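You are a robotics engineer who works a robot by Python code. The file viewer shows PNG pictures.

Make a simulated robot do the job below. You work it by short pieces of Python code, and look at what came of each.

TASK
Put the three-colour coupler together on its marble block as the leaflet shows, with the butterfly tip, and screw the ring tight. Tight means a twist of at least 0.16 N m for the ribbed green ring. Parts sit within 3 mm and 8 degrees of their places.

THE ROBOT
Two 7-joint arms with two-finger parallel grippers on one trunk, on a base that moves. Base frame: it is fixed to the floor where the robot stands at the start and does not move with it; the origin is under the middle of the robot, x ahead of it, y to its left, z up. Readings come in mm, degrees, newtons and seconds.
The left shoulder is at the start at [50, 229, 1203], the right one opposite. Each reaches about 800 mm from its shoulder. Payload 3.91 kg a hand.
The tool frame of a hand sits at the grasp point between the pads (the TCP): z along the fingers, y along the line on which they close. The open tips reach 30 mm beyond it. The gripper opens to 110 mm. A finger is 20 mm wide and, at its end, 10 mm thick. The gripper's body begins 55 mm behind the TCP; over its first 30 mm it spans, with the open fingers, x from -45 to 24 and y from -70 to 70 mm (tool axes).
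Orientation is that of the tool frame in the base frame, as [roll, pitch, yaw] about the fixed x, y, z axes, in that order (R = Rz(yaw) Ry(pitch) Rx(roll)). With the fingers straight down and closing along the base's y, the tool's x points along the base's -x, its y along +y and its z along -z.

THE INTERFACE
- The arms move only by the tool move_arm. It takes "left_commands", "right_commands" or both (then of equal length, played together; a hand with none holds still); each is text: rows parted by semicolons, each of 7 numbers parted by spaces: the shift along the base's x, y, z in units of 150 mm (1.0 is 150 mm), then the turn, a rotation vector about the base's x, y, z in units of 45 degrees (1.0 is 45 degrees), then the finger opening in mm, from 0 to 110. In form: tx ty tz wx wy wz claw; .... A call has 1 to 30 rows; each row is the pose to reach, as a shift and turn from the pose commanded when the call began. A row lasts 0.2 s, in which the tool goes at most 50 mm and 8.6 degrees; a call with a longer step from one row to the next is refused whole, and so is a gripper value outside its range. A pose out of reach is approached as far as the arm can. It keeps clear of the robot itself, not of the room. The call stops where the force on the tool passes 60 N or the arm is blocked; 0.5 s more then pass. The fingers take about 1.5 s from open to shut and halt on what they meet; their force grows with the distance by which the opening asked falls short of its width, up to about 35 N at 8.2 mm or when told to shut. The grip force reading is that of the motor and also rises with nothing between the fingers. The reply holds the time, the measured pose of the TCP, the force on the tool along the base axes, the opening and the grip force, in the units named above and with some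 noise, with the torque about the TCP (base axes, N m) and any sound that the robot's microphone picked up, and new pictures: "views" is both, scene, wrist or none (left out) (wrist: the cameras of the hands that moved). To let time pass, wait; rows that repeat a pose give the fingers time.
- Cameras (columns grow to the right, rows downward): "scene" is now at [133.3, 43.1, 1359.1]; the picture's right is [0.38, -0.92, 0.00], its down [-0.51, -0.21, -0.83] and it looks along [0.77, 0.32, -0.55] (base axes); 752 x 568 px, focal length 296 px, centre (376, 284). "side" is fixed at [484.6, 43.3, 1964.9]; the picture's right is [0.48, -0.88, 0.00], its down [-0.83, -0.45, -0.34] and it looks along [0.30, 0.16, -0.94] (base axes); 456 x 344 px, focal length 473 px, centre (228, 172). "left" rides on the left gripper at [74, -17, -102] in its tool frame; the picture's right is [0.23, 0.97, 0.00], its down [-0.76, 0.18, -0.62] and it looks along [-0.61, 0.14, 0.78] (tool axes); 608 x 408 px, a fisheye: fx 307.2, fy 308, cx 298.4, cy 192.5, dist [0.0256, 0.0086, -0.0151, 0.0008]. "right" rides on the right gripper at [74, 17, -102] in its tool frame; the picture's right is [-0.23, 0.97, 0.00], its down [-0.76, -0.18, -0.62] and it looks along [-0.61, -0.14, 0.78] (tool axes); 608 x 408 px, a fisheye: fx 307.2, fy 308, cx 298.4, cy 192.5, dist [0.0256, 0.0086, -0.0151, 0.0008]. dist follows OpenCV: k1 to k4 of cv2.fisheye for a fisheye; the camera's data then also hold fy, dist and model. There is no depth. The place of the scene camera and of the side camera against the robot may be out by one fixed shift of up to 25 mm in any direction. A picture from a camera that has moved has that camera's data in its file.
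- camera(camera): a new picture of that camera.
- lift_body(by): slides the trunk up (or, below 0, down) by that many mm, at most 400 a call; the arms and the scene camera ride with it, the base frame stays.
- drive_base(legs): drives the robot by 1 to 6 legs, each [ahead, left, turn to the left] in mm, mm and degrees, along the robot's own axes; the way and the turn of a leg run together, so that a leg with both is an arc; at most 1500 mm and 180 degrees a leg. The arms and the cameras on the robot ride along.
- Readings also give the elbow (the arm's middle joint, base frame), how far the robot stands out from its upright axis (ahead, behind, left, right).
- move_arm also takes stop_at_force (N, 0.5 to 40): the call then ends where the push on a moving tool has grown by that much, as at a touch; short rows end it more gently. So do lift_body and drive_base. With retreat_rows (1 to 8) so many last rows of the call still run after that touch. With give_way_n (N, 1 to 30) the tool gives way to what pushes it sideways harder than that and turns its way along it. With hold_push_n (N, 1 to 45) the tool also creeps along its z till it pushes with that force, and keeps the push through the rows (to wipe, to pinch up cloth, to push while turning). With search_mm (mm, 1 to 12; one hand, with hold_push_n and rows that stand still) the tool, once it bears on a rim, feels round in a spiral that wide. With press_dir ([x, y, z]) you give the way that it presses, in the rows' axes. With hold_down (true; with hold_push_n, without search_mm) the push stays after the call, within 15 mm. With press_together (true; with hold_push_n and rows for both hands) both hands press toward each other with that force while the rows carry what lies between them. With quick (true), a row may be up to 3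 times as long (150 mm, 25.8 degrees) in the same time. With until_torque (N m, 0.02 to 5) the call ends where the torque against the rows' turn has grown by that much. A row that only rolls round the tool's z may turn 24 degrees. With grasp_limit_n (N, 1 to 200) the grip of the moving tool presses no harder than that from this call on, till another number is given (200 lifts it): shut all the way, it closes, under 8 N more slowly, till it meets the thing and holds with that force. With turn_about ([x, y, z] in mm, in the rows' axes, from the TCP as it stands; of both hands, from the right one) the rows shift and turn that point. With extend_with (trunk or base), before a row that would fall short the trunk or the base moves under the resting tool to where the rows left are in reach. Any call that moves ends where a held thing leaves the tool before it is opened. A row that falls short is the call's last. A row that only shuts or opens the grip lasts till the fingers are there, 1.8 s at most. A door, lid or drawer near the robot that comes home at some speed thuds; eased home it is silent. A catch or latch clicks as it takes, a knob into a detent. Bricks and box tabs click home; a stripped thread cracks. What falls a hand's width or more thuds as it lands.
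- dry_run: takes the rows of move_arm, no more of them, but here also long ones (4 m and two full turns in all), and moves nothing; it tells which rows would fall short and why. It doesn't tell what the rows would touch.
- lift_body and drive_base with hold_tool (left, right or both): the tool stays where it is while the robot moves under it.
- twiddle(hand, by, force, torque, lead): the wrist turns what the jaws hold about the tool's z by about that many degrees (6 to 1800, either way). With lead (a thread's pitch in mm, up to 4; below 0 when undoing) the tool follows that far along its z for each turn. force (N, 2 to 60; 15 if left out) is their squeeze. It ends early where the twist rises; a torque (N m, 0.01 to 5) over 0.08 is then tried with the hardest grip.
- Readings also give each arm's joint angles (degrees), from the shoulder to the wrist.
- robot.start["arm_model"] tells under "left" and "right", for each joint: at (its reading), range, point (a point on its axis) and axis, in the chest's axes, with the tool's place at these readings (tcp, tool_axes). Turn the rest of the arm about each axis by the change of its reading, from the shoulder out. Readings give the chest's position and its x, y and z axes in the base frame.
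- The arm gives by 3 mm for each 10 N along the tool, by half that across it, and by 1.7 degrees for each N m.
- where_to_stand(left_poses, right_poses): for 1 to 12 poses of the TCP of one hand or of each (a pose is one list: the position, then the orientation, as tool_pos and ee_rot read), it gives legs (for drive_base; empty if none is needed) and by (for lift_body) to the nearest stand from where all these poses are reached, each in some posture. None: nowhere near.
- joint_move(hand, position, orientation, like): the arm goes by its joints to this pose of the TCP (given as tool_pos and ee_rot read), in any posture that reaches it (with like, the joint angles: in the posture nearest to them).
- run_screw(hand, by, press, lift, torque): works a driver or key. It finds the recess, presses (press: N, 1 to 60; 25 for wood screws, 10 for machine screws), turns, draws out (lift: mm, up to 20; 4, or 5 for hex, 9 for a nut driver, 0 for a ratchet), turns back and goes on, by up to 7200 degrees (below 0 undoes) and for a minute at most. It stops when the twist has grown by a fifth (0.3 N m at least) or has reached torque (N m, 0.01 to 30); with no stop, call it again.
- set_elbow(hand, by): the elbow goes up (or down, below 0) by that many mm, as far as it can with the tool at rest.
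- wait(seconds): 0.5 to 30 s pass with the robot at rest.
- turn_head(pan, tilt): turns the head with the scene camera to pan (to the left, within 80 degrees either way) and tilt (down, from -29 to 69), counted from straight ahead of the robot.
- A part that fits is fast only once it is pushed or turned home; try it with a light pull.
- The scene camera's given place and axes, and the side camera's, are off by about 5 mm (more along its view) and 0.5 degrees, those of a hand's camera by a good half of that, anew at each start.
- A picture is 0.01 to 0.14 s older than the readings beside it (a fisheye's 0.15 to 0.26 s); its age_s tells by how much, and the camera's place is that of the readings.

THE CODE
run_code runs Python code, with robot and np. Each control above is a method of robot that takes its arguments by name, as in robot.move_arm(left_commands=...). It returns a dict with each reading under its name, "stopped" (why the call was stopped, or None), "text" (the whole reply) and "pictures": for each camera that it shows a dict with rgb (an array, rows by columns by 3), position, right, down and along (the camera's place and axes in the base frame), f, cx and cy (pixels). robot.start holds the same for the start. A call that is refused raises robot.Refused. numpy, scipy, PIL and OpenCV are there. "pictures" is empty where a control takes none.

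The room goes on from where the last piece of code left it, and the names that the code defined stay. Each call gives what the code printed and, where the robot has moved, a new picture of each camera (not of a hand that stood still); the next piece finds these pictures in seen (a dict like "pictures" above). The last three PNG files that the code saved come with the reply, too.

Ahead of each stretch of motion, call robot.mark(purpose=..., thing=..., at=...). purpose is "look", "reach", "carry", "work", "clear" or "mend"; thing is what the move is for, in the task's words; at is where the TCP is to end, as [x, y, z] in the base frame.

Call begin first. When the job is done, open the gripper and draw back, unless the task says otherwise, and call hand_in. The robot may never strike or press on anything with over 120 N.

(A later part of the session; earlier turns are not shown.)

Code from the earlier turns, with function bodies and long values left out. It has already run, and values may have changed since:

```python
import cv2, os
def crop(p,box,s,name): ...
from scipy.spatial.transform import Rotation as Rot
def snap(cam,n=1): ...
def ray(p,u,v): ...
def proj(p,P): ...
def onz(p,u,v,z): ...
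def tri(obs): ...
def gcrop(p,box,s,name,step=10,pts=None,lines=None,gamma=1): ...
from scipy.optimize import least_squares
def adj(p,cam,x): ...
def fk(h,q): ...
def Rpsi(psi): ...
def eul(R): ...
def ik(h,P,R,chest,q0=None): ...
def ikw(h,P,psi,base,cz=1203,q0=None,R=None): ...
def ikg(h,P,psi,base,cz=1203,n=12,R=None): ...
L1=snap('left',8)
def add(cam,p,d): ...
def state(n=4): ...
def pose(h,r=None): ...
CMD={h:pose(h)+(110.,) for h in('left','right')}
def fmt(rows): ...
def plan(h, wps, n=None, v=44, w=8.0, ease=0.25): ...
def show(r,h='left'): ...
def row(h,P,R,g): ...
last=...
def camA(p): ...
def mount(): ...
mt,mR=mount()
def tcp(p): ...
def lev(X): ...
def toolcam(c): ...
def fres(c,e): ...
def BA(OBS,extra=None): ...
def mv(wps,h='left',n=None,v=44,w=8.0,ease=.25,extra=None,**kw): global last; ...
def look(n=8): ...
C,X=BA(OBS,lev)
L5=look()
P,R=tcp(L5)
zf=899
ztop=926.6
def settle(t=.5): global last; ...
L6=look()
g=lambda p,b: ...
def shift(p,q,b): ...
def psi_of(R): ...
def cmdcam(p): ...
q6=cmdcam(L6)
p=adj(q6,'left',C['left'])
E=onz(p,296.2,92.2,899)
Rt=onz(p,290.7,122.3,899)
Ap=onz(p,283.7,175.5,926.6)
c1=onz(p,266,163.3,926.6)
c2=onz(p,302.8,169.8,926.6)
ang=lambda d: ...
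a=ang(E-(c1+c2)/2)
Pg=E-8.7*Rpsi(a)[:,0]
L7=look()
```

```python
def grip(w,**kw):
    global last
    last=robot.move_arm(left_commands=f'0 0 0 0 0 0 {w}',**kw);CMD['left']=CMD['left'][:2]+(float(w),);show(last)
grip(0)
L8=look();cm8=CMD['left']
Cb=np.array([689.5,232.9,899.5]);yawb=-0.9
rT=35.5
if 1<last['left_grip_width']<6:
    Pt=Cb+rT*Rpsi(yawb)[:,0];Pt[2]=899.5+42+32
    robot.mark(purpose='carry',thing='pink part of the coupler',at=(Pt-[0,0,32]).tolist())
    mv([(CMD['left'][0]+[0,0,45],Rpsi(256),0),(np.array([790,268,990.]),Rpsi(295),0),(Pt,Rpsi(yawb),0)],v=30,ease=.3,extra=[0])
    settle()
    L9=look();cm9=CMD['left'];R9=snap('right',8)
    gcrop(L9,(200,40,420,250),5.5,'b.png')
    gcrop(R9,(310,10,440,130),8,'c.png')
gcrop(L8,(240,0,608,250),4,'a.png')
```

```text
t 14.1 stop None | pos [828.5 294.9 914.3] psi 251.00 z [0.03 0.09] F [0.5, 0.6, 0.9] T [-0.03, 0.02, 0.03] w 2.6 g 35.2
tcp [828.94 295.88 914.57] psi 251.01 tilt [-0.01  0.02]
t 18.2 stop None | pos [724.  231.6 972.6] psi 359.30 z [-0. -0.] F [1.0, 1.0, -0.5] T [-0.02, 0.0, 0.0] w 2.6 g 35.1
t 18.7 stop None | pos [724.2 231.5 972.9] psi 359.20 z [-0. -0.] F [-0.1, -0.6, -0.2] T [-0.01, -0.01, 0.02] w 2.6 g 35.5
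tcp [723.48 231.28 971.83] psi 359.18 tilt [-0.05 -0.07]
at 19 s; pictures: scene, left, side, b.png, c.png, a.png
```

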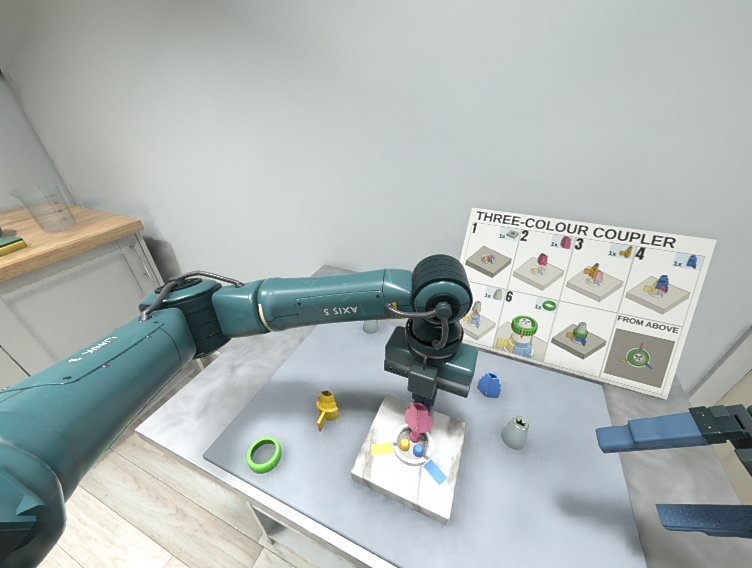

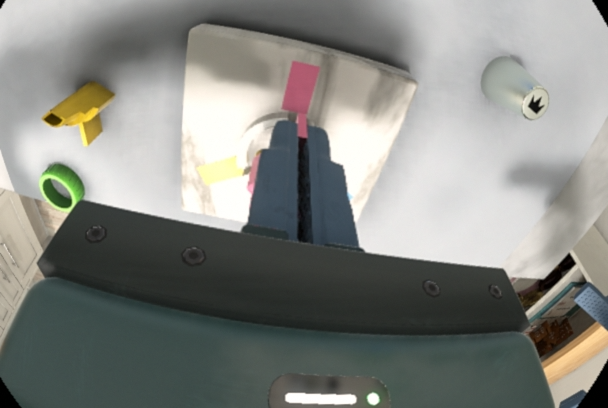

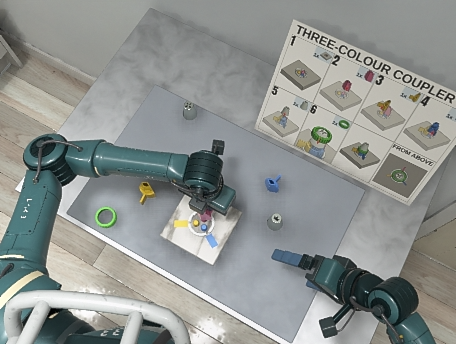

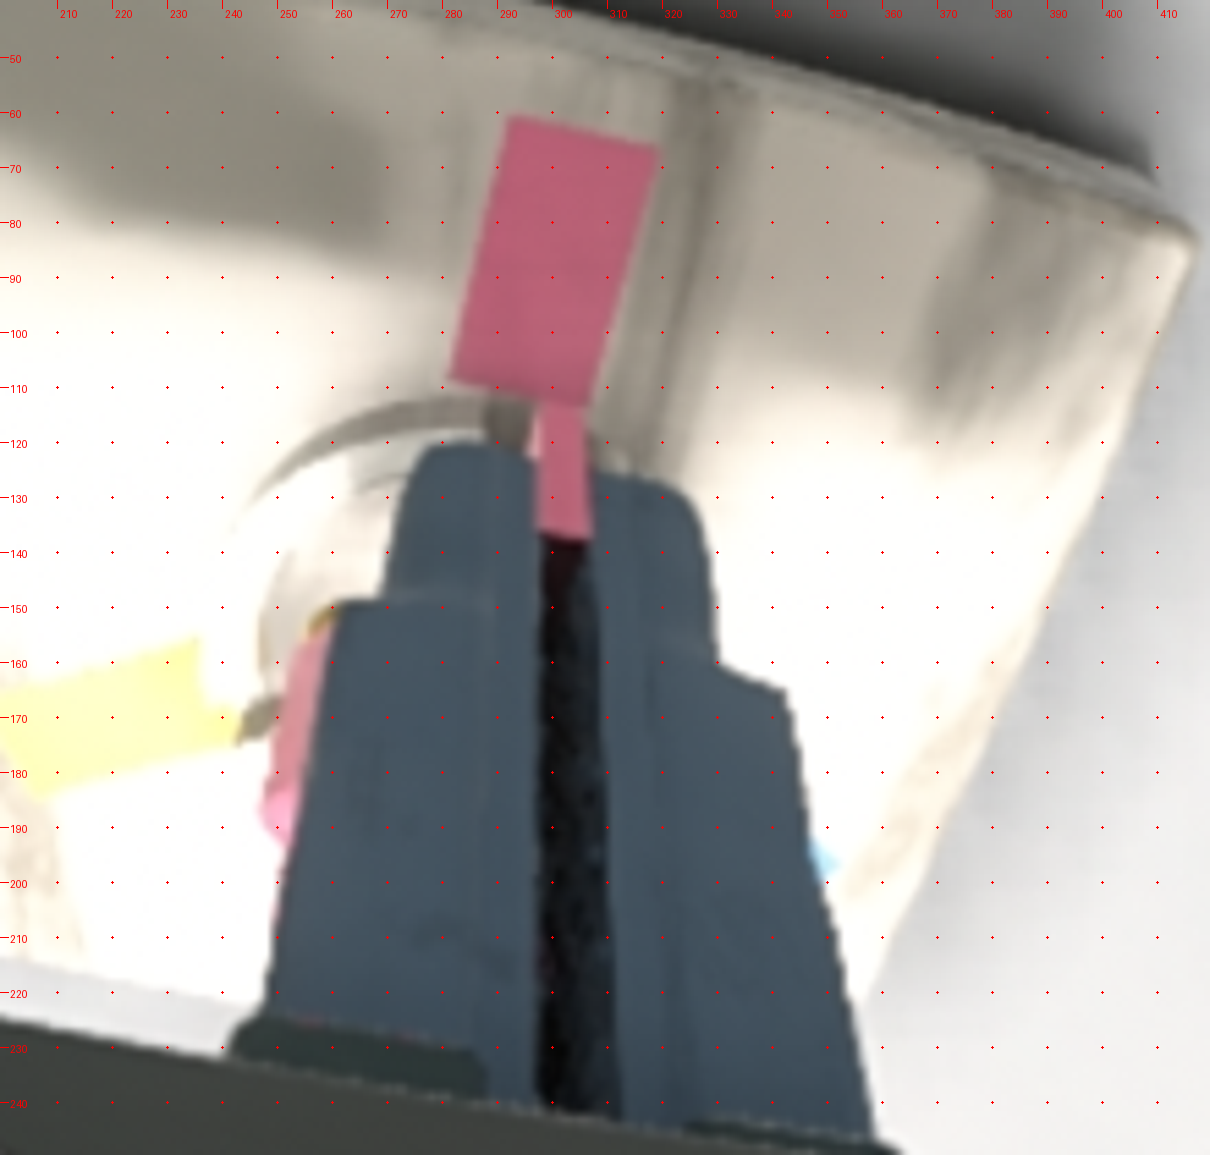

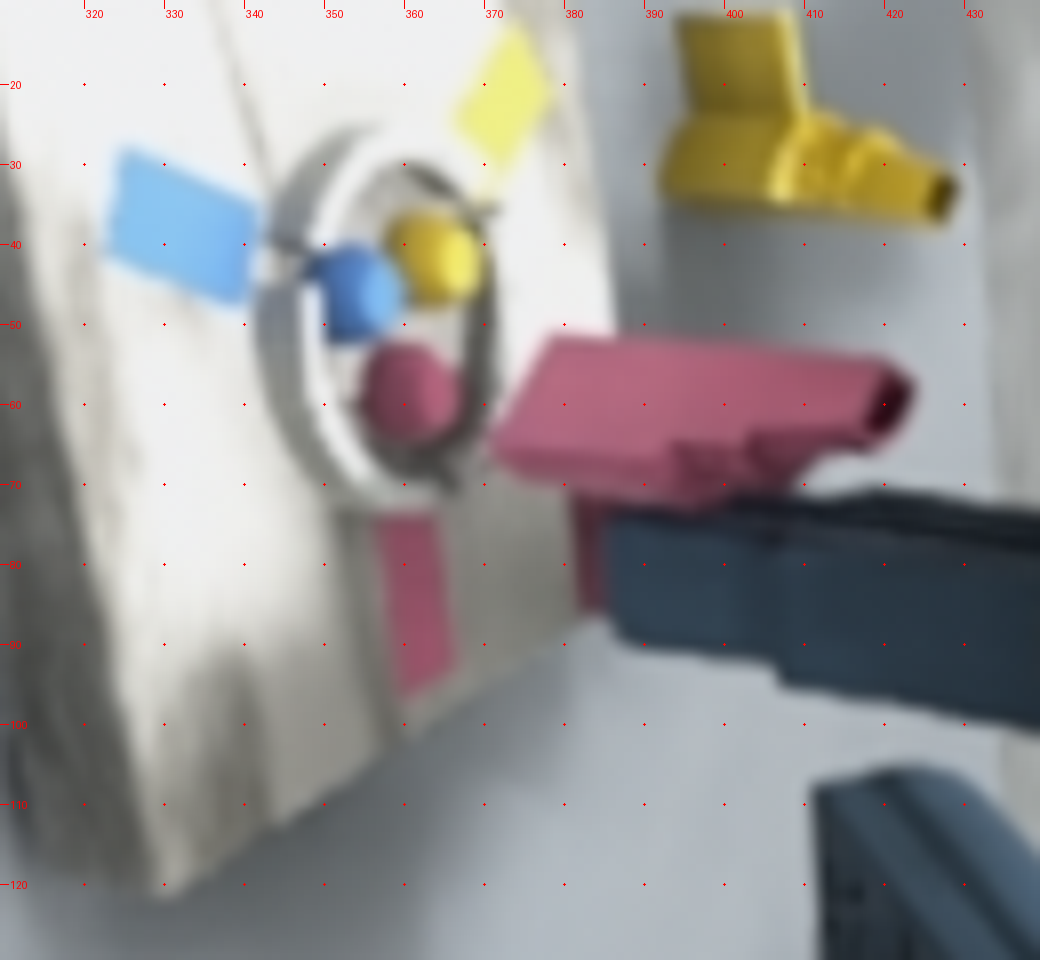

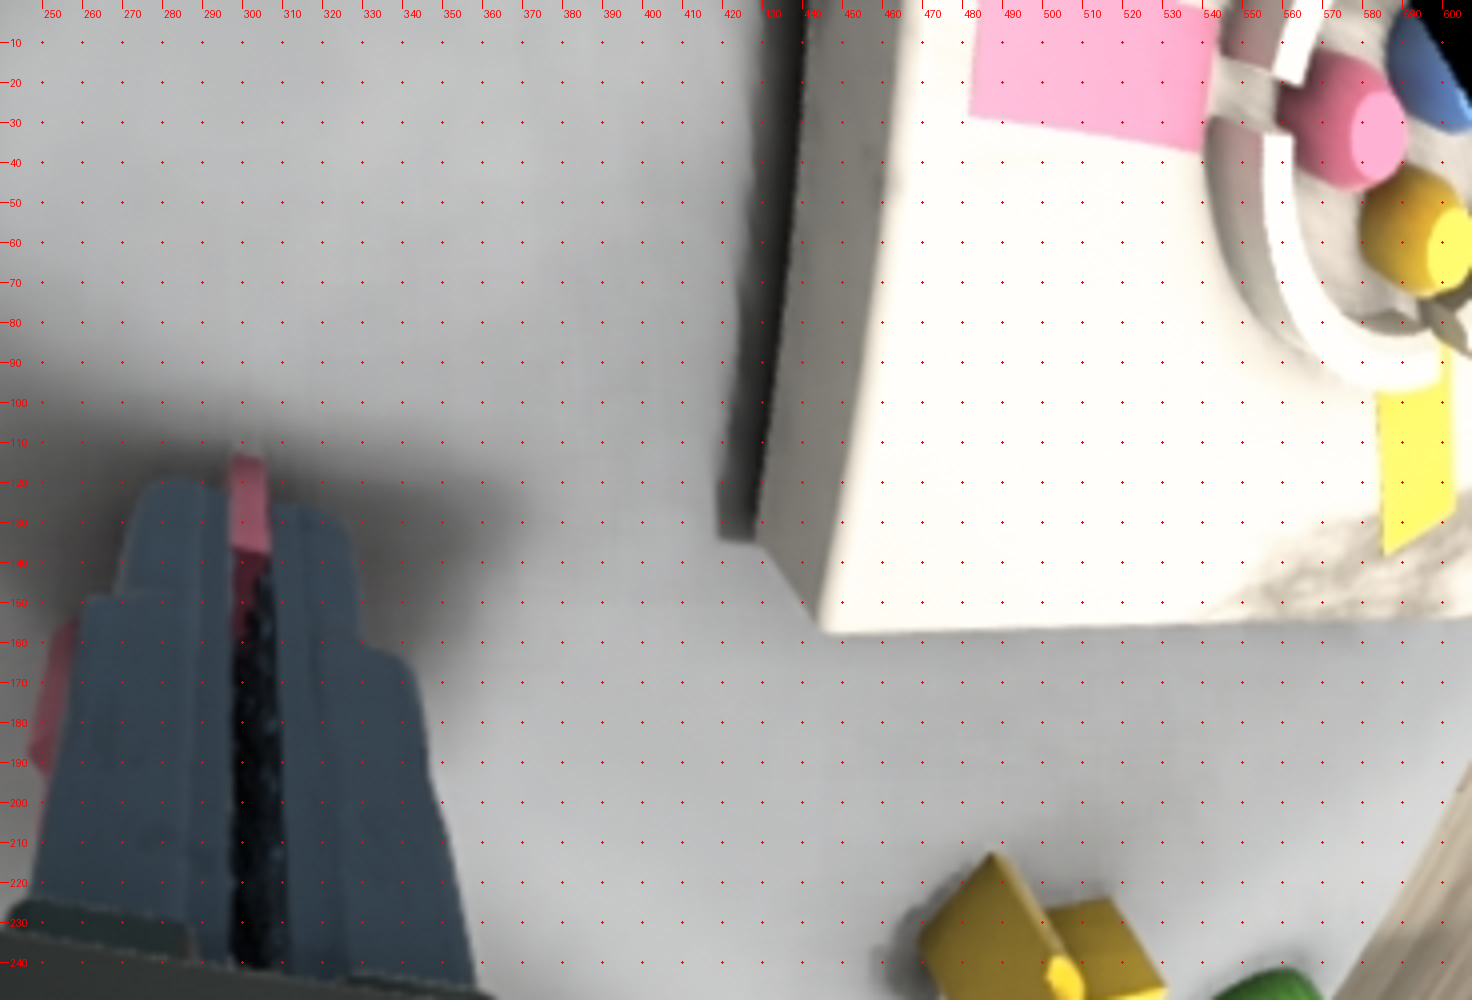

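```python
# block features: (kind, index, side)
def bpt(f,g):
    ro,ri,hw,hb,rp,hp=g
    k,i,s_=f
    a=np.radians({'p':0,'y':120,'b':240}.get(i,0)) if isinstance(i,str) else 0
    if k=='mo': v=[ro,s_*hw,0.2]
    elif k=='mi': v=[ri,s_*hw,0.2]
    elif k=='peg': v=[rp,0,hp]
    elif k=='c': v=[i*hb,s_*hb,0]
    return Rot.from_euler('z',a).apply(v)
def avgcam(p,cm,rd):
    q=dict(p);P,R=tcp(p);Pm=(P+np.array(rd)+cm)/3
    q['position']=Pm+R@mt;q['right'],q['down'],q['along']=(R@mR).T;q['cmd']=np.array(cm);return q
BO=[(avgcam(L9,cm9[0],[724.2,231.5,972.9]),{('mo','p',1):(291.8,60.3),('mo','p',-1):(319.8,66.5),('mi','p',1):(281,108.3),('mo','y',1):(207.3,185.2),('mo','b',1):(352.5,196.5),('c',1,-1):(418,83.5)}),
(avgcam(L8,cm8[0],[828.5,294.9,914.3]),{('mo','p',1):(481.7,28.2),('mi','p',1):(540,37.5),('mo','y',-1):(585.3,138.3),('mo','y',1):(603.3,127),('peg','p',0):(584,33),('c',1,1):(443.7,158)}),
(avgcam(L6,[826.98,292.86,980],[826.2,292.1,980.2]),{('mo','p',1):(414,9),('mi','p',1):(463,11),('mo','y',-1):(522.7,87.3),('mo','y',1):(538.8,77.5),('peg','y',0):(519.3,22.4),('c',1,1):(401,105),('c',-1,1):(561,101.7)}),
(L1,{('c',-1,-1):(125.3,68.7),('c',-1,1):(209.8,81.7),('c',1,1):(202.6,159.7),('mo','b',0):(134.3,93.8),('mo','y',0):(197.2,103.5)})]
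C0=C['left'].copy()
def fitblock(BO,verbose=True):
    def f(x,full=False):
        c=x[:6];e=x[6:9];g=x[9:15];B=x[15:18];yw=x[18];D=x[19:].reshape(-1,6)
        r=[(c-C0)/[1.5,1.5,2,.2,.2,.2],e/[.4,.6,.7],fres(c,e).ravel()/.8,(D/[.6,.6,.6,.08,.08,.08]).ravel(),[(B[2]-899.5)/1.5]];es=[]
        Rb=Rot.from_euler('z',yw,degrees=True)
        for (p,o),d in zip(BO,D):
            ee=proj(adj(p,'left',c+d),B+Rb.apply([bpt(k,g) for k in o]))-np.array(list(o.values()));es.append(ee)
            r.append((ee/np.array([[.8 if k[0]=='c' else .4] for k in o])).ravel())
        return es if full else np.concatenate(r)
    s=least_squares(f,np.r_[C0,0,0,0,62,32,8,69.5,12,10,Cb,yawb,np.zeros(6*len(BO))],loss='soft_l1',f_scale=2,x_scale='jac');x=s.x
    print('cam',x[:6],'fing',x[6:9],'geom',x[9:15],'block',x[15:19])
    D=x[19:].reshape(-1,6)
    for ee,d in zip(f(x,True),D): print(d,np.abs(ee).max(1))
    return x
xb=fitblock(BO)
def truepose(i,x):
    p=adj(BO[i][0],'left',x[:6]+x[19:].reshape(-1,6)[i]);t=toolcam(x[:6])
    R=camA(p)@camA(t).T;return p['position']-R@t['position'],R
P,R=truepose(0,xb);print(P,psi_of(R),'block centre in tool',R.T@(xb[15:18]-P),'cmd',cm9[0])
t=toolcam(xb[:6])
for uv,z in[((297,136),15),((307.3,138),15),((297.3,112.5),39.3),((305.6,114),39.3),((246,187),17)]: print(uv,onz(t,*uv,z))
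print('L7 root',onz(t,291.6,175.3,15.3),'end',onz(t,302,136.7,15.3))
```

```text
cam [ 0.83  1.04  5.48 -0.31  0.08 -0.35] fing [-0.39  0.86 -0.09] geom [61.81 30.68  8.02 68.95 12.11  9.46] block [689.62 233.5  898.82  -0.82]
[ 0.11 -0.04 -0.67  0.03 -0.01  0.05] [0.31 0.17 0.65 1.07 0.62 1.33]
[ 0.22  0.1   0.35 -0.03  0.01 -0.04] [0.15 0.18 0.12 0.14 0.22 1.4 ]
[ 0.28 -0.5  -0.3   0.03  0.03 -0.02] [0.3  0.45 0.23 0.12 0.35 0.48 0.88]
[ 0.18  0.09  0.16 -0.02  0.03  0.02] [0.77 0.51 0.53 0.42 0.27]
[724.74 231.71 973.2 ] 359.1392627033224 block centre in tool [-35.12  -1.37  74.39] cmd [725.   232.34 973.5 ]
(297, 136) [10.78 -2.42 15.  ]
(307.3, 138) [10.87  2.   15.  ]
(297.3, 112.5) [10.7  -2.43 39.3 ]
(305.6, 114) [10.88  1.68 39.3 ]
(246, 187) [-22.68 -19.76  17.  ]
L7 root [-9.67 -0.12 15.3 ] end [10.79 -0.27 15.3 ]
at 19 s; pictures: none, as the robot has not moved
```

```python
def onplane(p,u,v,P0,n):
    o,d=ray(p,u,v);n=np.array(n,float);return o+d*((np.array(P0)-o)@n)/(d@n)
B=xb[15:18];gB=xb[9:15];Rb=Rot.from_euler('z',xb[18],degrees=True)
def fitcam(p,cam,o,c0):
    def f(x): return np.r_[(x-c0)/[1.5,1.5,1.5,.2,.2,.2],((proj(adj(p,cam,x),B+Rb.apply([bpt(k,gB) for k in o]))-np.array(list(o.values())))/.4).ravel()]
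    s=least_squares(f,c0);print(s.x,s.fun[6:]*.4);return adj(p,cam,s.x)
rc=fitcam(R9,'right',{('mo','b',-1):(324.7,27.7),('mo','b',1):(322.3,41),('mi','b',1):(339.7,48.3),('mi','b',-1):(342.3,35),('mo','p',-1):(359.3,97.2),('mo','p',1):(366.6,93),('mo','y',1):(373.5,12.3),('mo','y',-1):(378.7,20.5),('peg','b',0):(357,46.3),('peg','y',0):(366.7,42.3),('c',1,-1):(329.5,121.8)},C['right'])
for n,uv in[('apexbot',(378.5,51.2)),('apextop',(420.5,54)),('finend',(382.3,86.7))]: print(n,onplane(rc,*uv,[0,231.5 if n!='finend' else 229.6,0],[0,1,0])-B)
print('corner',onplane(rc,370,66,[0,212.3,0],[0,1,0])-B)
th=np.linspace(0,2*np.pi,60)
circ=lambda c,r_,z:np.c_[c[0]+r_*np.cos(th),c[1]+r_*np.sin(th),0*th+z]
p6=adj(BO[2][0],'left',xb[:6]+xb[19:].reshape(-1,6)[2]);p8=adj(BO[1][0],'left',xb[:6]+xb[19:].reshape(-1,6)[1])
gcrop(L6,(450,0,560,70),10,'a.png',lines=[proj(p6,circ(B,r_,B[2]+z)) for r_,z in[(24,7),(30,7),(30,0)]])
gcrop(L8,(520,0,608,110),9,'b.png',lines=[proj(p8,circ(B,r_,B[2]+z)) for r_,z in[(24,7),(30,7),(30,0)]])
print([Rb.inv().apply(onz(p8,*uv,B[2]+7)-B) for uv in[(555,32.3),(562.3,33.6),(557.5,19),(565,21)]])
```

```text
[-0.07 -0.18  1.26  0.16  0.05 -0.07] [-0.21 -0.47 -0.18  0.31  0.25  0.19 -0.14  0.25  0.1  -0.08 -0.28 -0.25  0.21 -0.4  -0.32  0.64 -0.13 -0.07 -0.01 -0.2   0.7   0.05]
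apexbot [ 1.25 -2.   32.98]
apextop [ 0.77 -2.   86.06]
finend [45.09 -3.9  33.56]
corner [ 13.54 -21.2   31.65]
[array([28.38,  3.47,  7.  ]), array([23.76,  3.25,  7.  ]), array([28.05, -2.43,  7.  ]), array([23.26, -2.48,  7.  ])]
at 19 s; pictures: a.png, b.png
```

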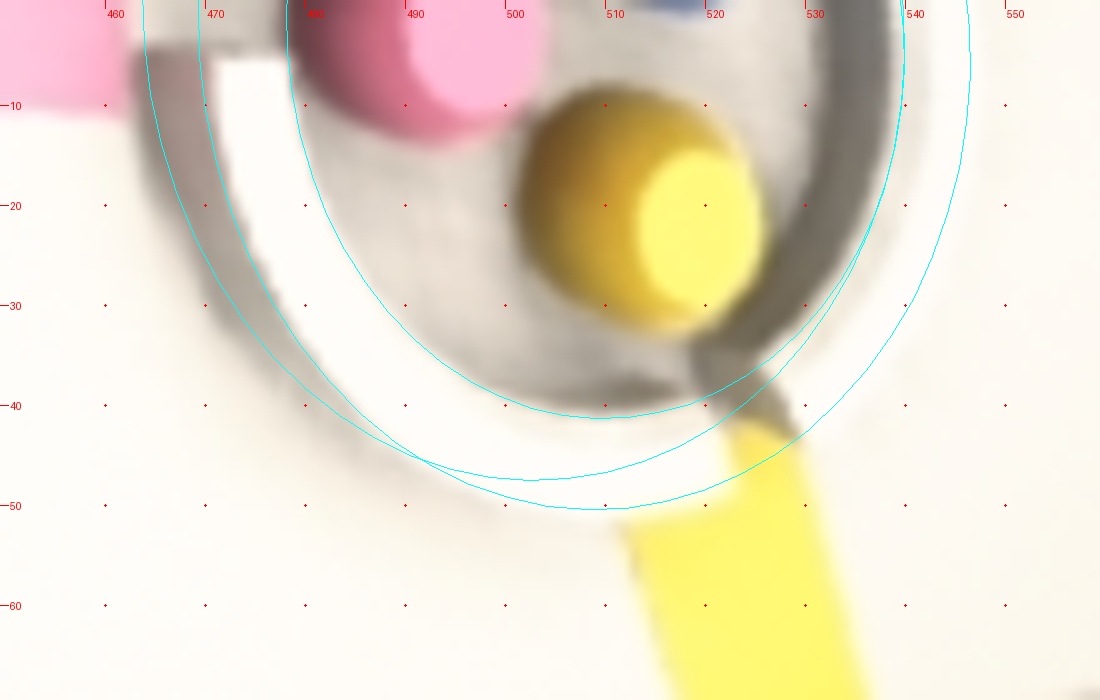

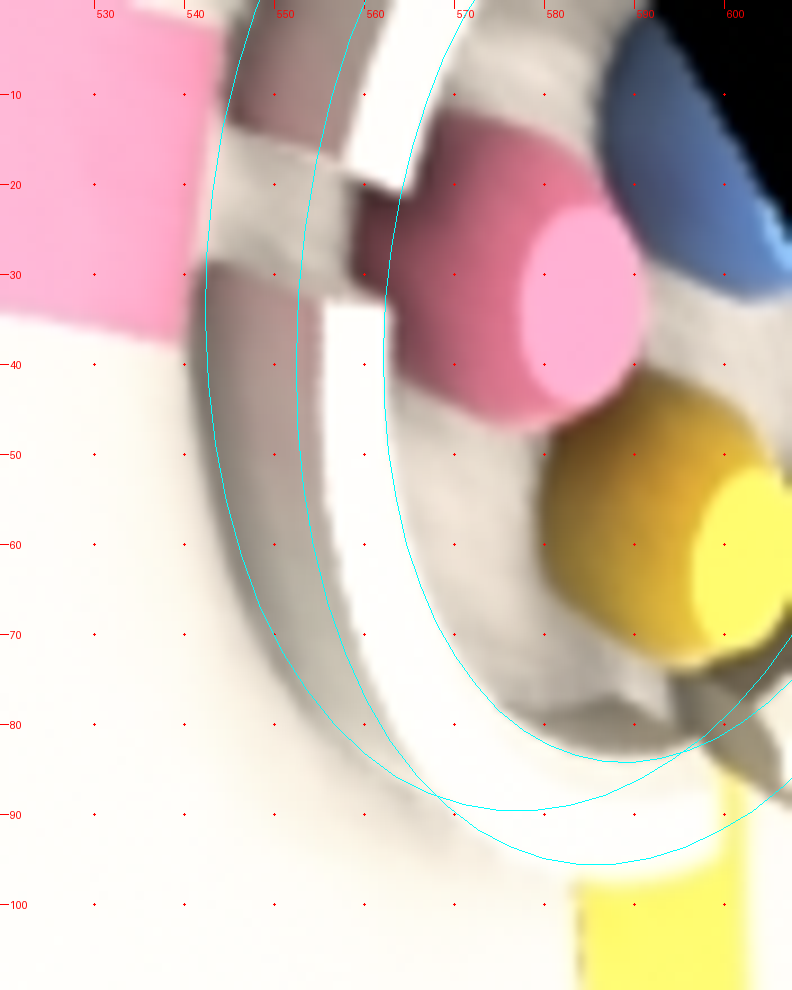

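```python
def lower(dxy,zs,dpsi=0,**kw):
    global last
    P0,R0_,g=CMD['left'];rows=[]
    for i,z in enumerate(zs):
        k=min(1,(i+1)/2)
        rows.append([k*dxy[0]/150,k*dxy[1]/150,(z-P0[2])/150,0,0,k*dpsi/45,g])
    last=robot.move_arm(left_commands=fmt(rows),**kw)
    CMD['left']=(np.array([P0[0]+dxy[0],P0[1]+dxy[1],zs[-1] if not last['stopped'] else last['left_tool_pos'][2]]),Rot.from_euler('z',dpsi,degrees=True).as_matrix()@R0_,g)
    show(last)
robot.mark(purpose='carry',thing='pink part of the coupler',at=[723.6,233.6,941])
lower((-1.4,1.3),[969,964,959,955,952,950,948,946,944,942.5,941.2,940.2,939.5,939.5],stop_at_force=4)
print(last['text'])
L10=look();R10=snap('right',8)
gcrop(L10,(200,40,420,250),5,'b.png')
gcrop(R10,(310,10,440,130),8,'c.png')
```

```text
t 21.7 stop None | pos [722.5 233.9 941.6] psi 359.20 z [-0. -0.] F [0.1, 0.3, 0.9] T [-0.02, -0.02, -0.04] w 2.6 g 34.4
t: 21.7
left_tool_pos: [722.5, 233.9, 941.6]
left_ee_rot: [180.0, 0.0, -0.8]
left_ft_force: [0.1, 0.3, 0.9]
left_torque: [-0.02, -0.02, -0.04]
left_grip_width: 2.6
left_grasp_force: 34.4
left_joint angles: [66.8, 31.0, -75.7, 106.8, -108.4, 97.3, 71.4]
left_elbow: [614.6, 512.1, 1097.5]
right_tool_pos: [671.0, -7.9, 1045.2]
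right_ee_rot: [135.0, 0.1, -179.8]
right_ft_force: [-0.4, -0.5, -0.7]
right_torque: [0.01, -0.03, 0.02]
right_grip_width: 110.2
right_grasp_force: 0.1
right_joint angles: [64.2, 68.5, -65.4, 124.4, -68.2, 60.2, -133.4]
right_elbow: [476.4, -370.7, 1152.3]
left joints allow a turn about the tool's z of: [240.0, -110.0]
trunk travel left (down, up): [-423.0, 80.0]
robot x, y, heading: [311.2, 140.6, -0.2]
stands out: [516.0, 295.0, 435.0, 578.0]
chest position: [307.4, 139.2, 1202.4]
chest axes: [[1.0, -0.0031, 0.0001], [0.0031, 1.0, 0.0], [-0.0001, 0.0, 1.0]]
head pan, tilt: [22.5, 33.7]
tcp [721.91 232.57 940.22] psi 359.11 tilt [-0.13 -0.01]
at 22 s; pictures: scene, left, side, b.png, c.png
```

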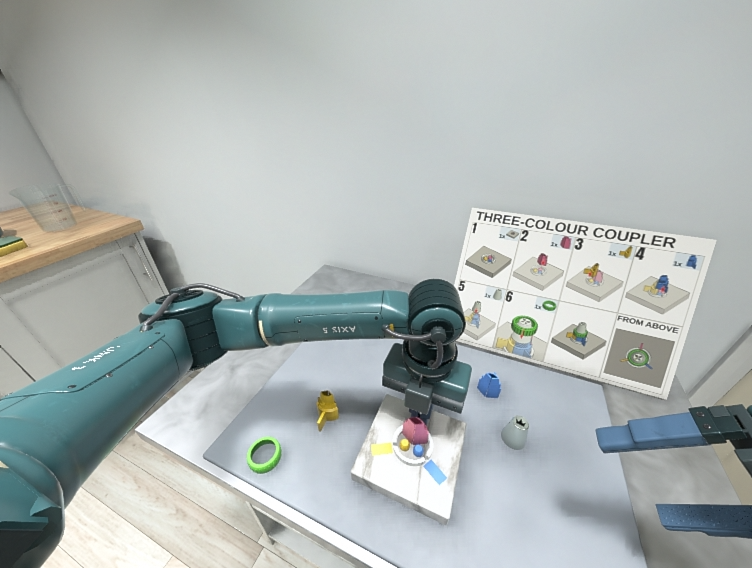

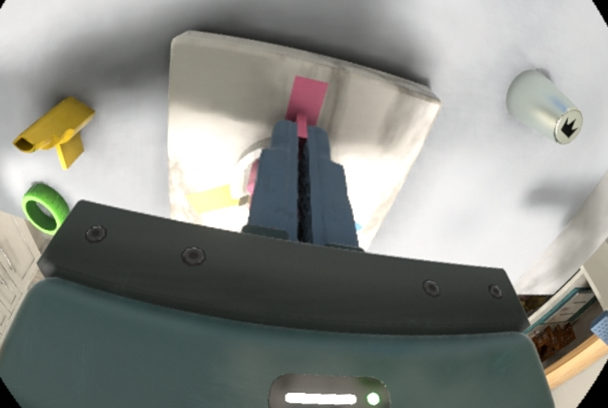

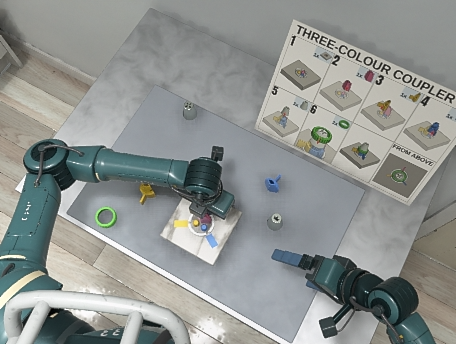

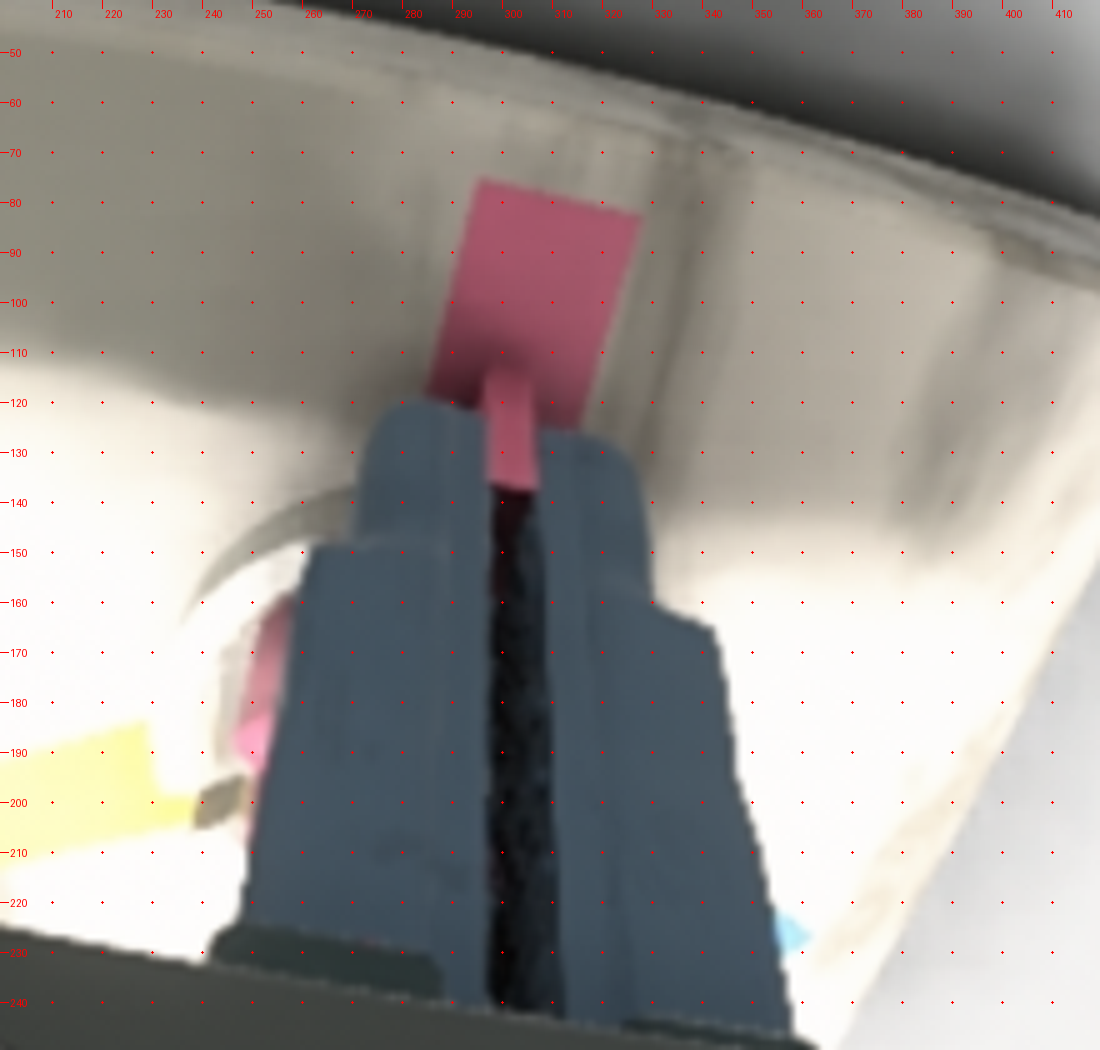

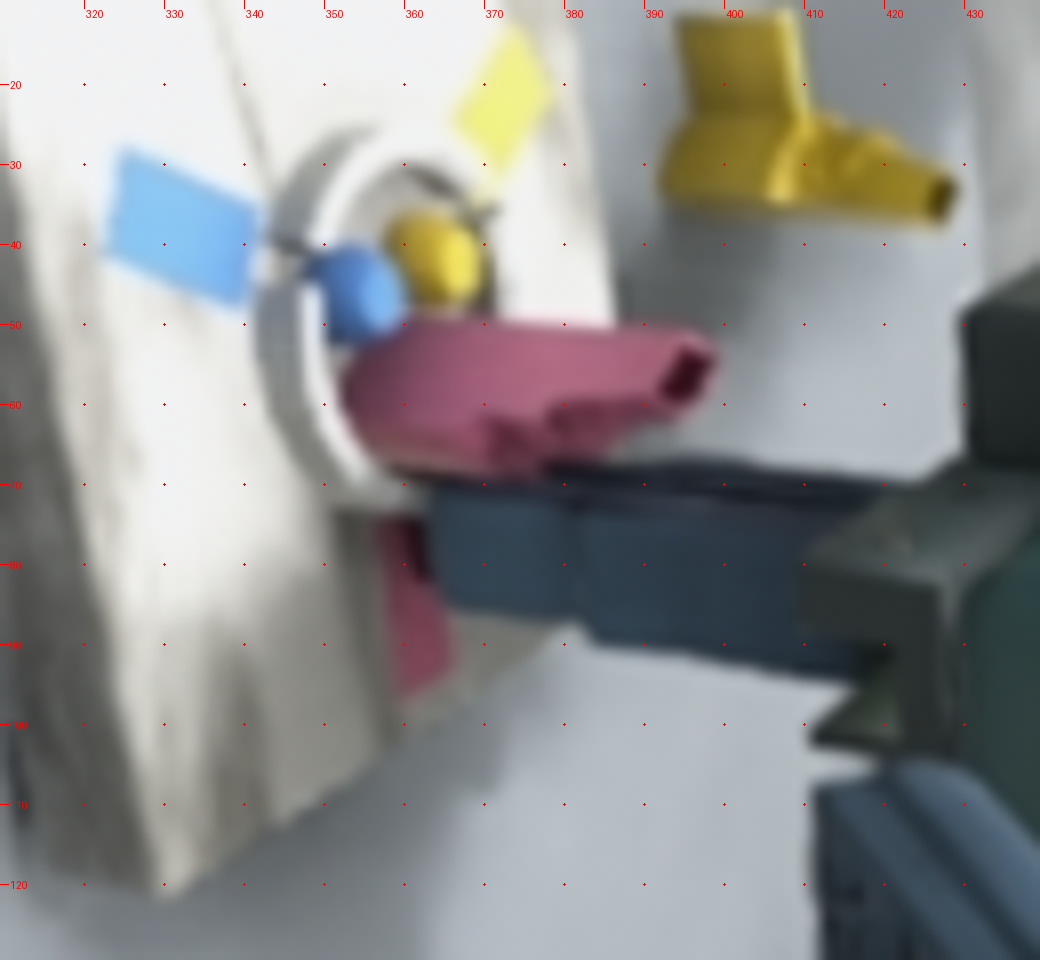

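```python
robot.mark(purpose='work',thing='pink part of the coupler',at=[723,233.6,940])
lower((0,0),[938.7,938,937.5,937.5,937.5],stop_at_force=6)
L11=look();R11=snap('right',8)
print('fin shift',shift(L10,L11,(290,105,315,145)),'block shift',shift(L10,L11,(280,60,340,100)),'right',shift(R10,R11,(385,45,405,64)))
print('apextop',onplane(rc,396,50.8,[0,233.5,0],[0,1,0])-B)
```

```text
t 22.9 stop None | pos [722.6 233.9 941.6] psi 359.20 z [-0. -0.] F [0.0, 0.6, 6.7] T [-0.02, 0.07, 0.0] w 2.6 g 34.9
tcp [721.87 232.57 940.25] psi 359.10 tilt [-0.15 -0.02]
fin shift [-0.03 -0.01] block shift [0.   0.04] right [0.09 0.15]
apextop [ 0.03  0.   55.08]
at 23 s; pictures: scene, side
```

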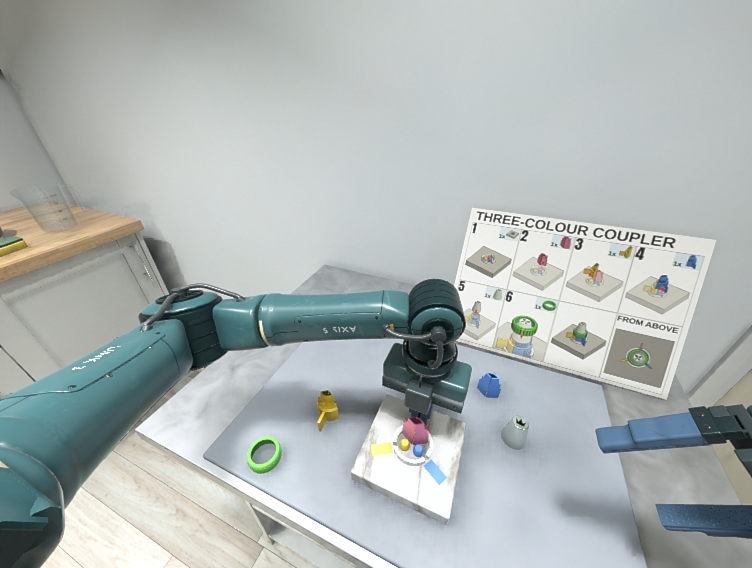

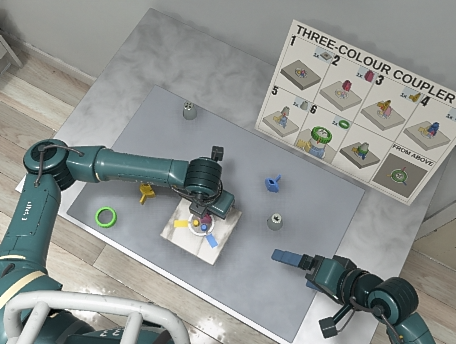

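```python
seatP=CMD['left'][0].copy()
robot.mark(purpose='clear',thing='pink part of the coupler',at=(seatP+[5,0,65]).tolist())
mv([(seatP+[0,0,2],CMD['left'][1],16)],n=1,extra=[16])
aY=ang(X['yelfintop']-X['yeltop']);Pg=X['yelfintop']-9.5*Rpsi(aY)[:,0];Pg[2]=972
print(aY,Pg)
if last['left_grip_width']>10:
    robot.mark(purpose='reach',thing='yellow part of the coupler',at=Pg.tolist())
    mv([(seatP+[5,0,32],Rpsi(yawb),20),(seatP+[5,18,72],Rpsi(0),26),(Pg+[6,-25,30],Rpsi(aY-180),28),(Pg,Rpsi(aY-180),28)],v=36,ease=.5,extra=[28])
    settle();L12=look();cm12=CMD['left'];rd12=last['left_tool_pos'];R12=snap('right',8)
    gcrop(L12,(230,0,390,170),6.5,'a.png')
    gcrop(R12,(310,10,440,130),8,'c.png')
```

```text
t 23.7 stop None | pos [724.2 232.5 939.3] psi 359.20 z [-0. -0.] F [-0.1, -1.6, -0.2] T [0.03, -0.03, -0.02] w 15.7 g 0.1
185.13320925919172 [676.27 383.29 972.  ]
t 26.2 stop None | pos [675.7 383.  973.6] psi 5.10 z [ 0.11 -0.09] F [-0.1, -1.1, 0.0] T [0.01, 0.0, 0.02] w 28.6 g 0.0
t 26.7 stop None | pos [675.9 382.9 973.7] psi 5.20 z [ 0.11 -0.09] F [0.8, 0.5, -0.1] T [-0.01, -0.05, 0.0] w 28.6 g 0.2
tcp [674.66 381.52 973.14] psi 5.07 tilt [0.06 0.06]
at 27 s; pictures: scene, left, side, a.png, c.png
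```

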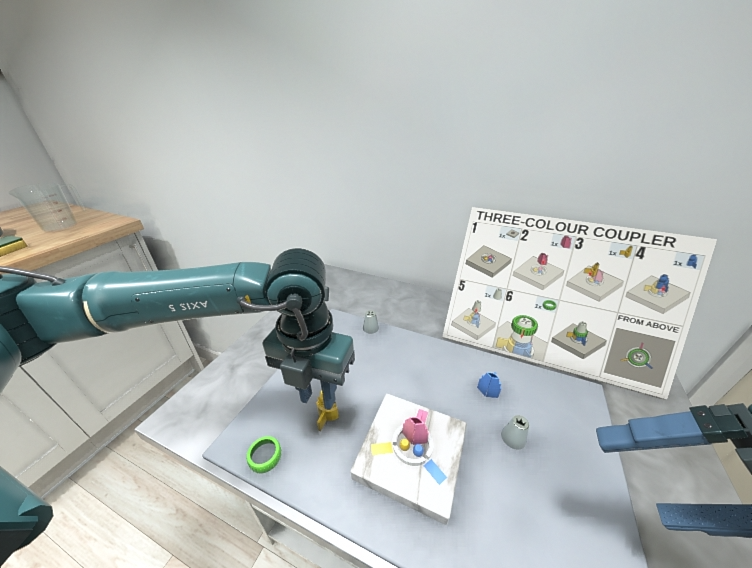

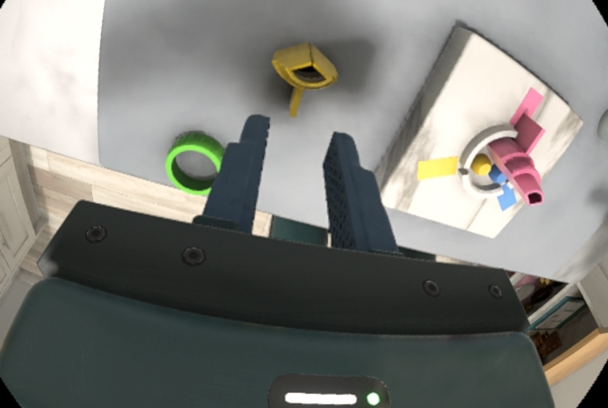

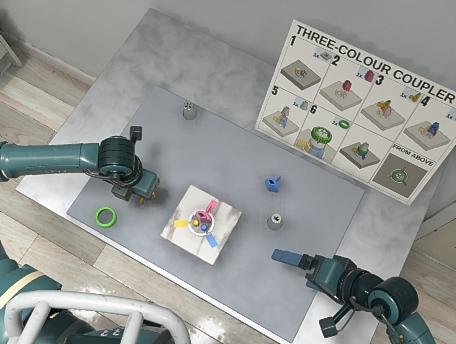

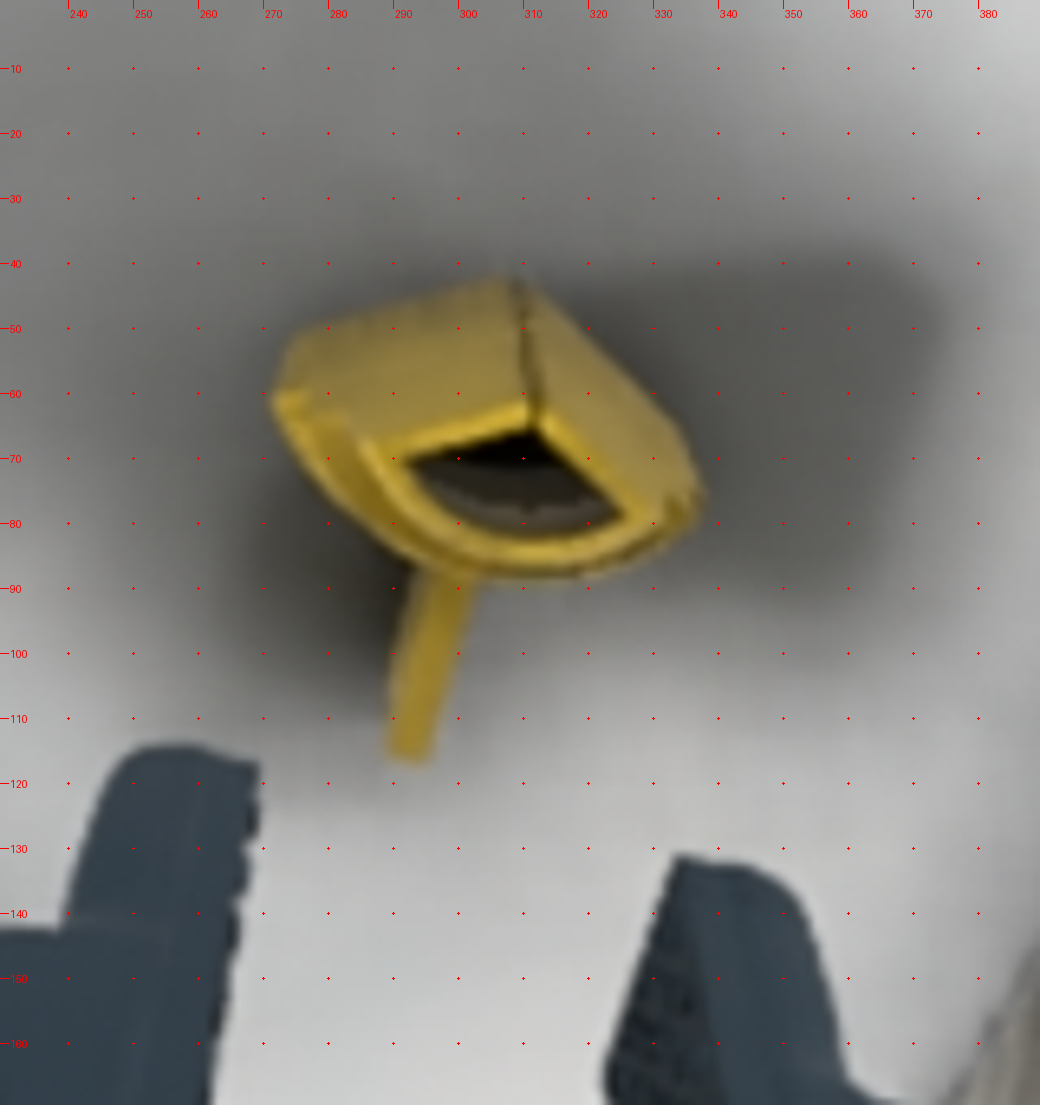

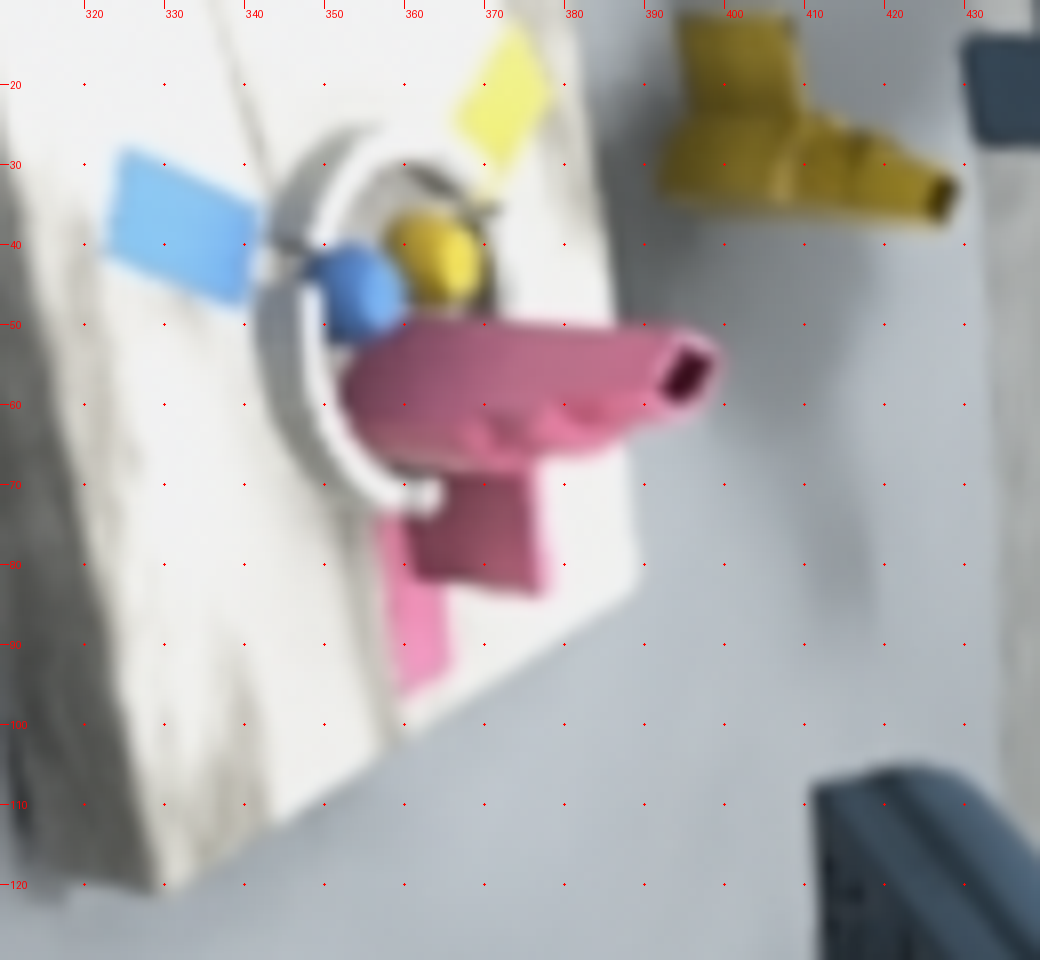

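```python
tc=toolcam(xb[:6])
ZM=871.6;H=54.8;HF=27.0
zT=973.3
E=onz(tc,292.3,116.8,zT-ZM-HF);Ap=onz(tc,311.8,61,zT-ZM-H);Ab=onz(tc,309,41.5,zT-ZM);c1=onz(tc,271,60.5,zT-ZM-HF);c2=onz(tc,338.3,76,zT-ZM-HF)
print(E,Ap,Ab,c1,c2,ang(Ap-E),ang(c2-c1),np.linalg.norm((Ap-E)[:2]))
P,R,_=CMD['left'];d=R@(Ap-E);a=ang(d)
Pg=P+R@(Ap+E)/2-(34.3-21.8)*Rpsi(a)[:,0];Pg[2]=913.5;print(Pg,a)
robot.mark(purpose='reach',thing='yellow part of the coupler',at=Pg.tolist())
mv([(Pg+[0,0,28],Rpsi(a),22),(Pg,Rpsi(a),18)],v=22,ease=.5,extra=[18])
L13=look()
gcrop(L13,(220,30,400,200),6,'a.png')
gcrop(L12,(400,70,600,240),6,'b.png')
```

```text
[-8.21 -1.32 74.7 ] [35.44 -1.31 46.9 ] [ 34.47  -0.84 101.7 ] [ 23.78 -21.    74.7 ] [23.88 18.54 74.7 ] 0.01299006738131232 89.85075456900904 43.65919678397797
[677.26 384.7  913.5 ] 5.1202191918104045
t 28.0 stop None | pos [677.  385.6 914.1] psi 5.20 z [ 0.01 -0.1 ] F [0.5, 0.2, -0.9] T [-0.01, -0.04, 0.01] w 17.8 g 0.0
tcp [675.73 383.4  913.74] psi 5.22 tilt [ 0.01 -0.01]
at 28 s; pictures: scene, left, side, a.png, b.png
```

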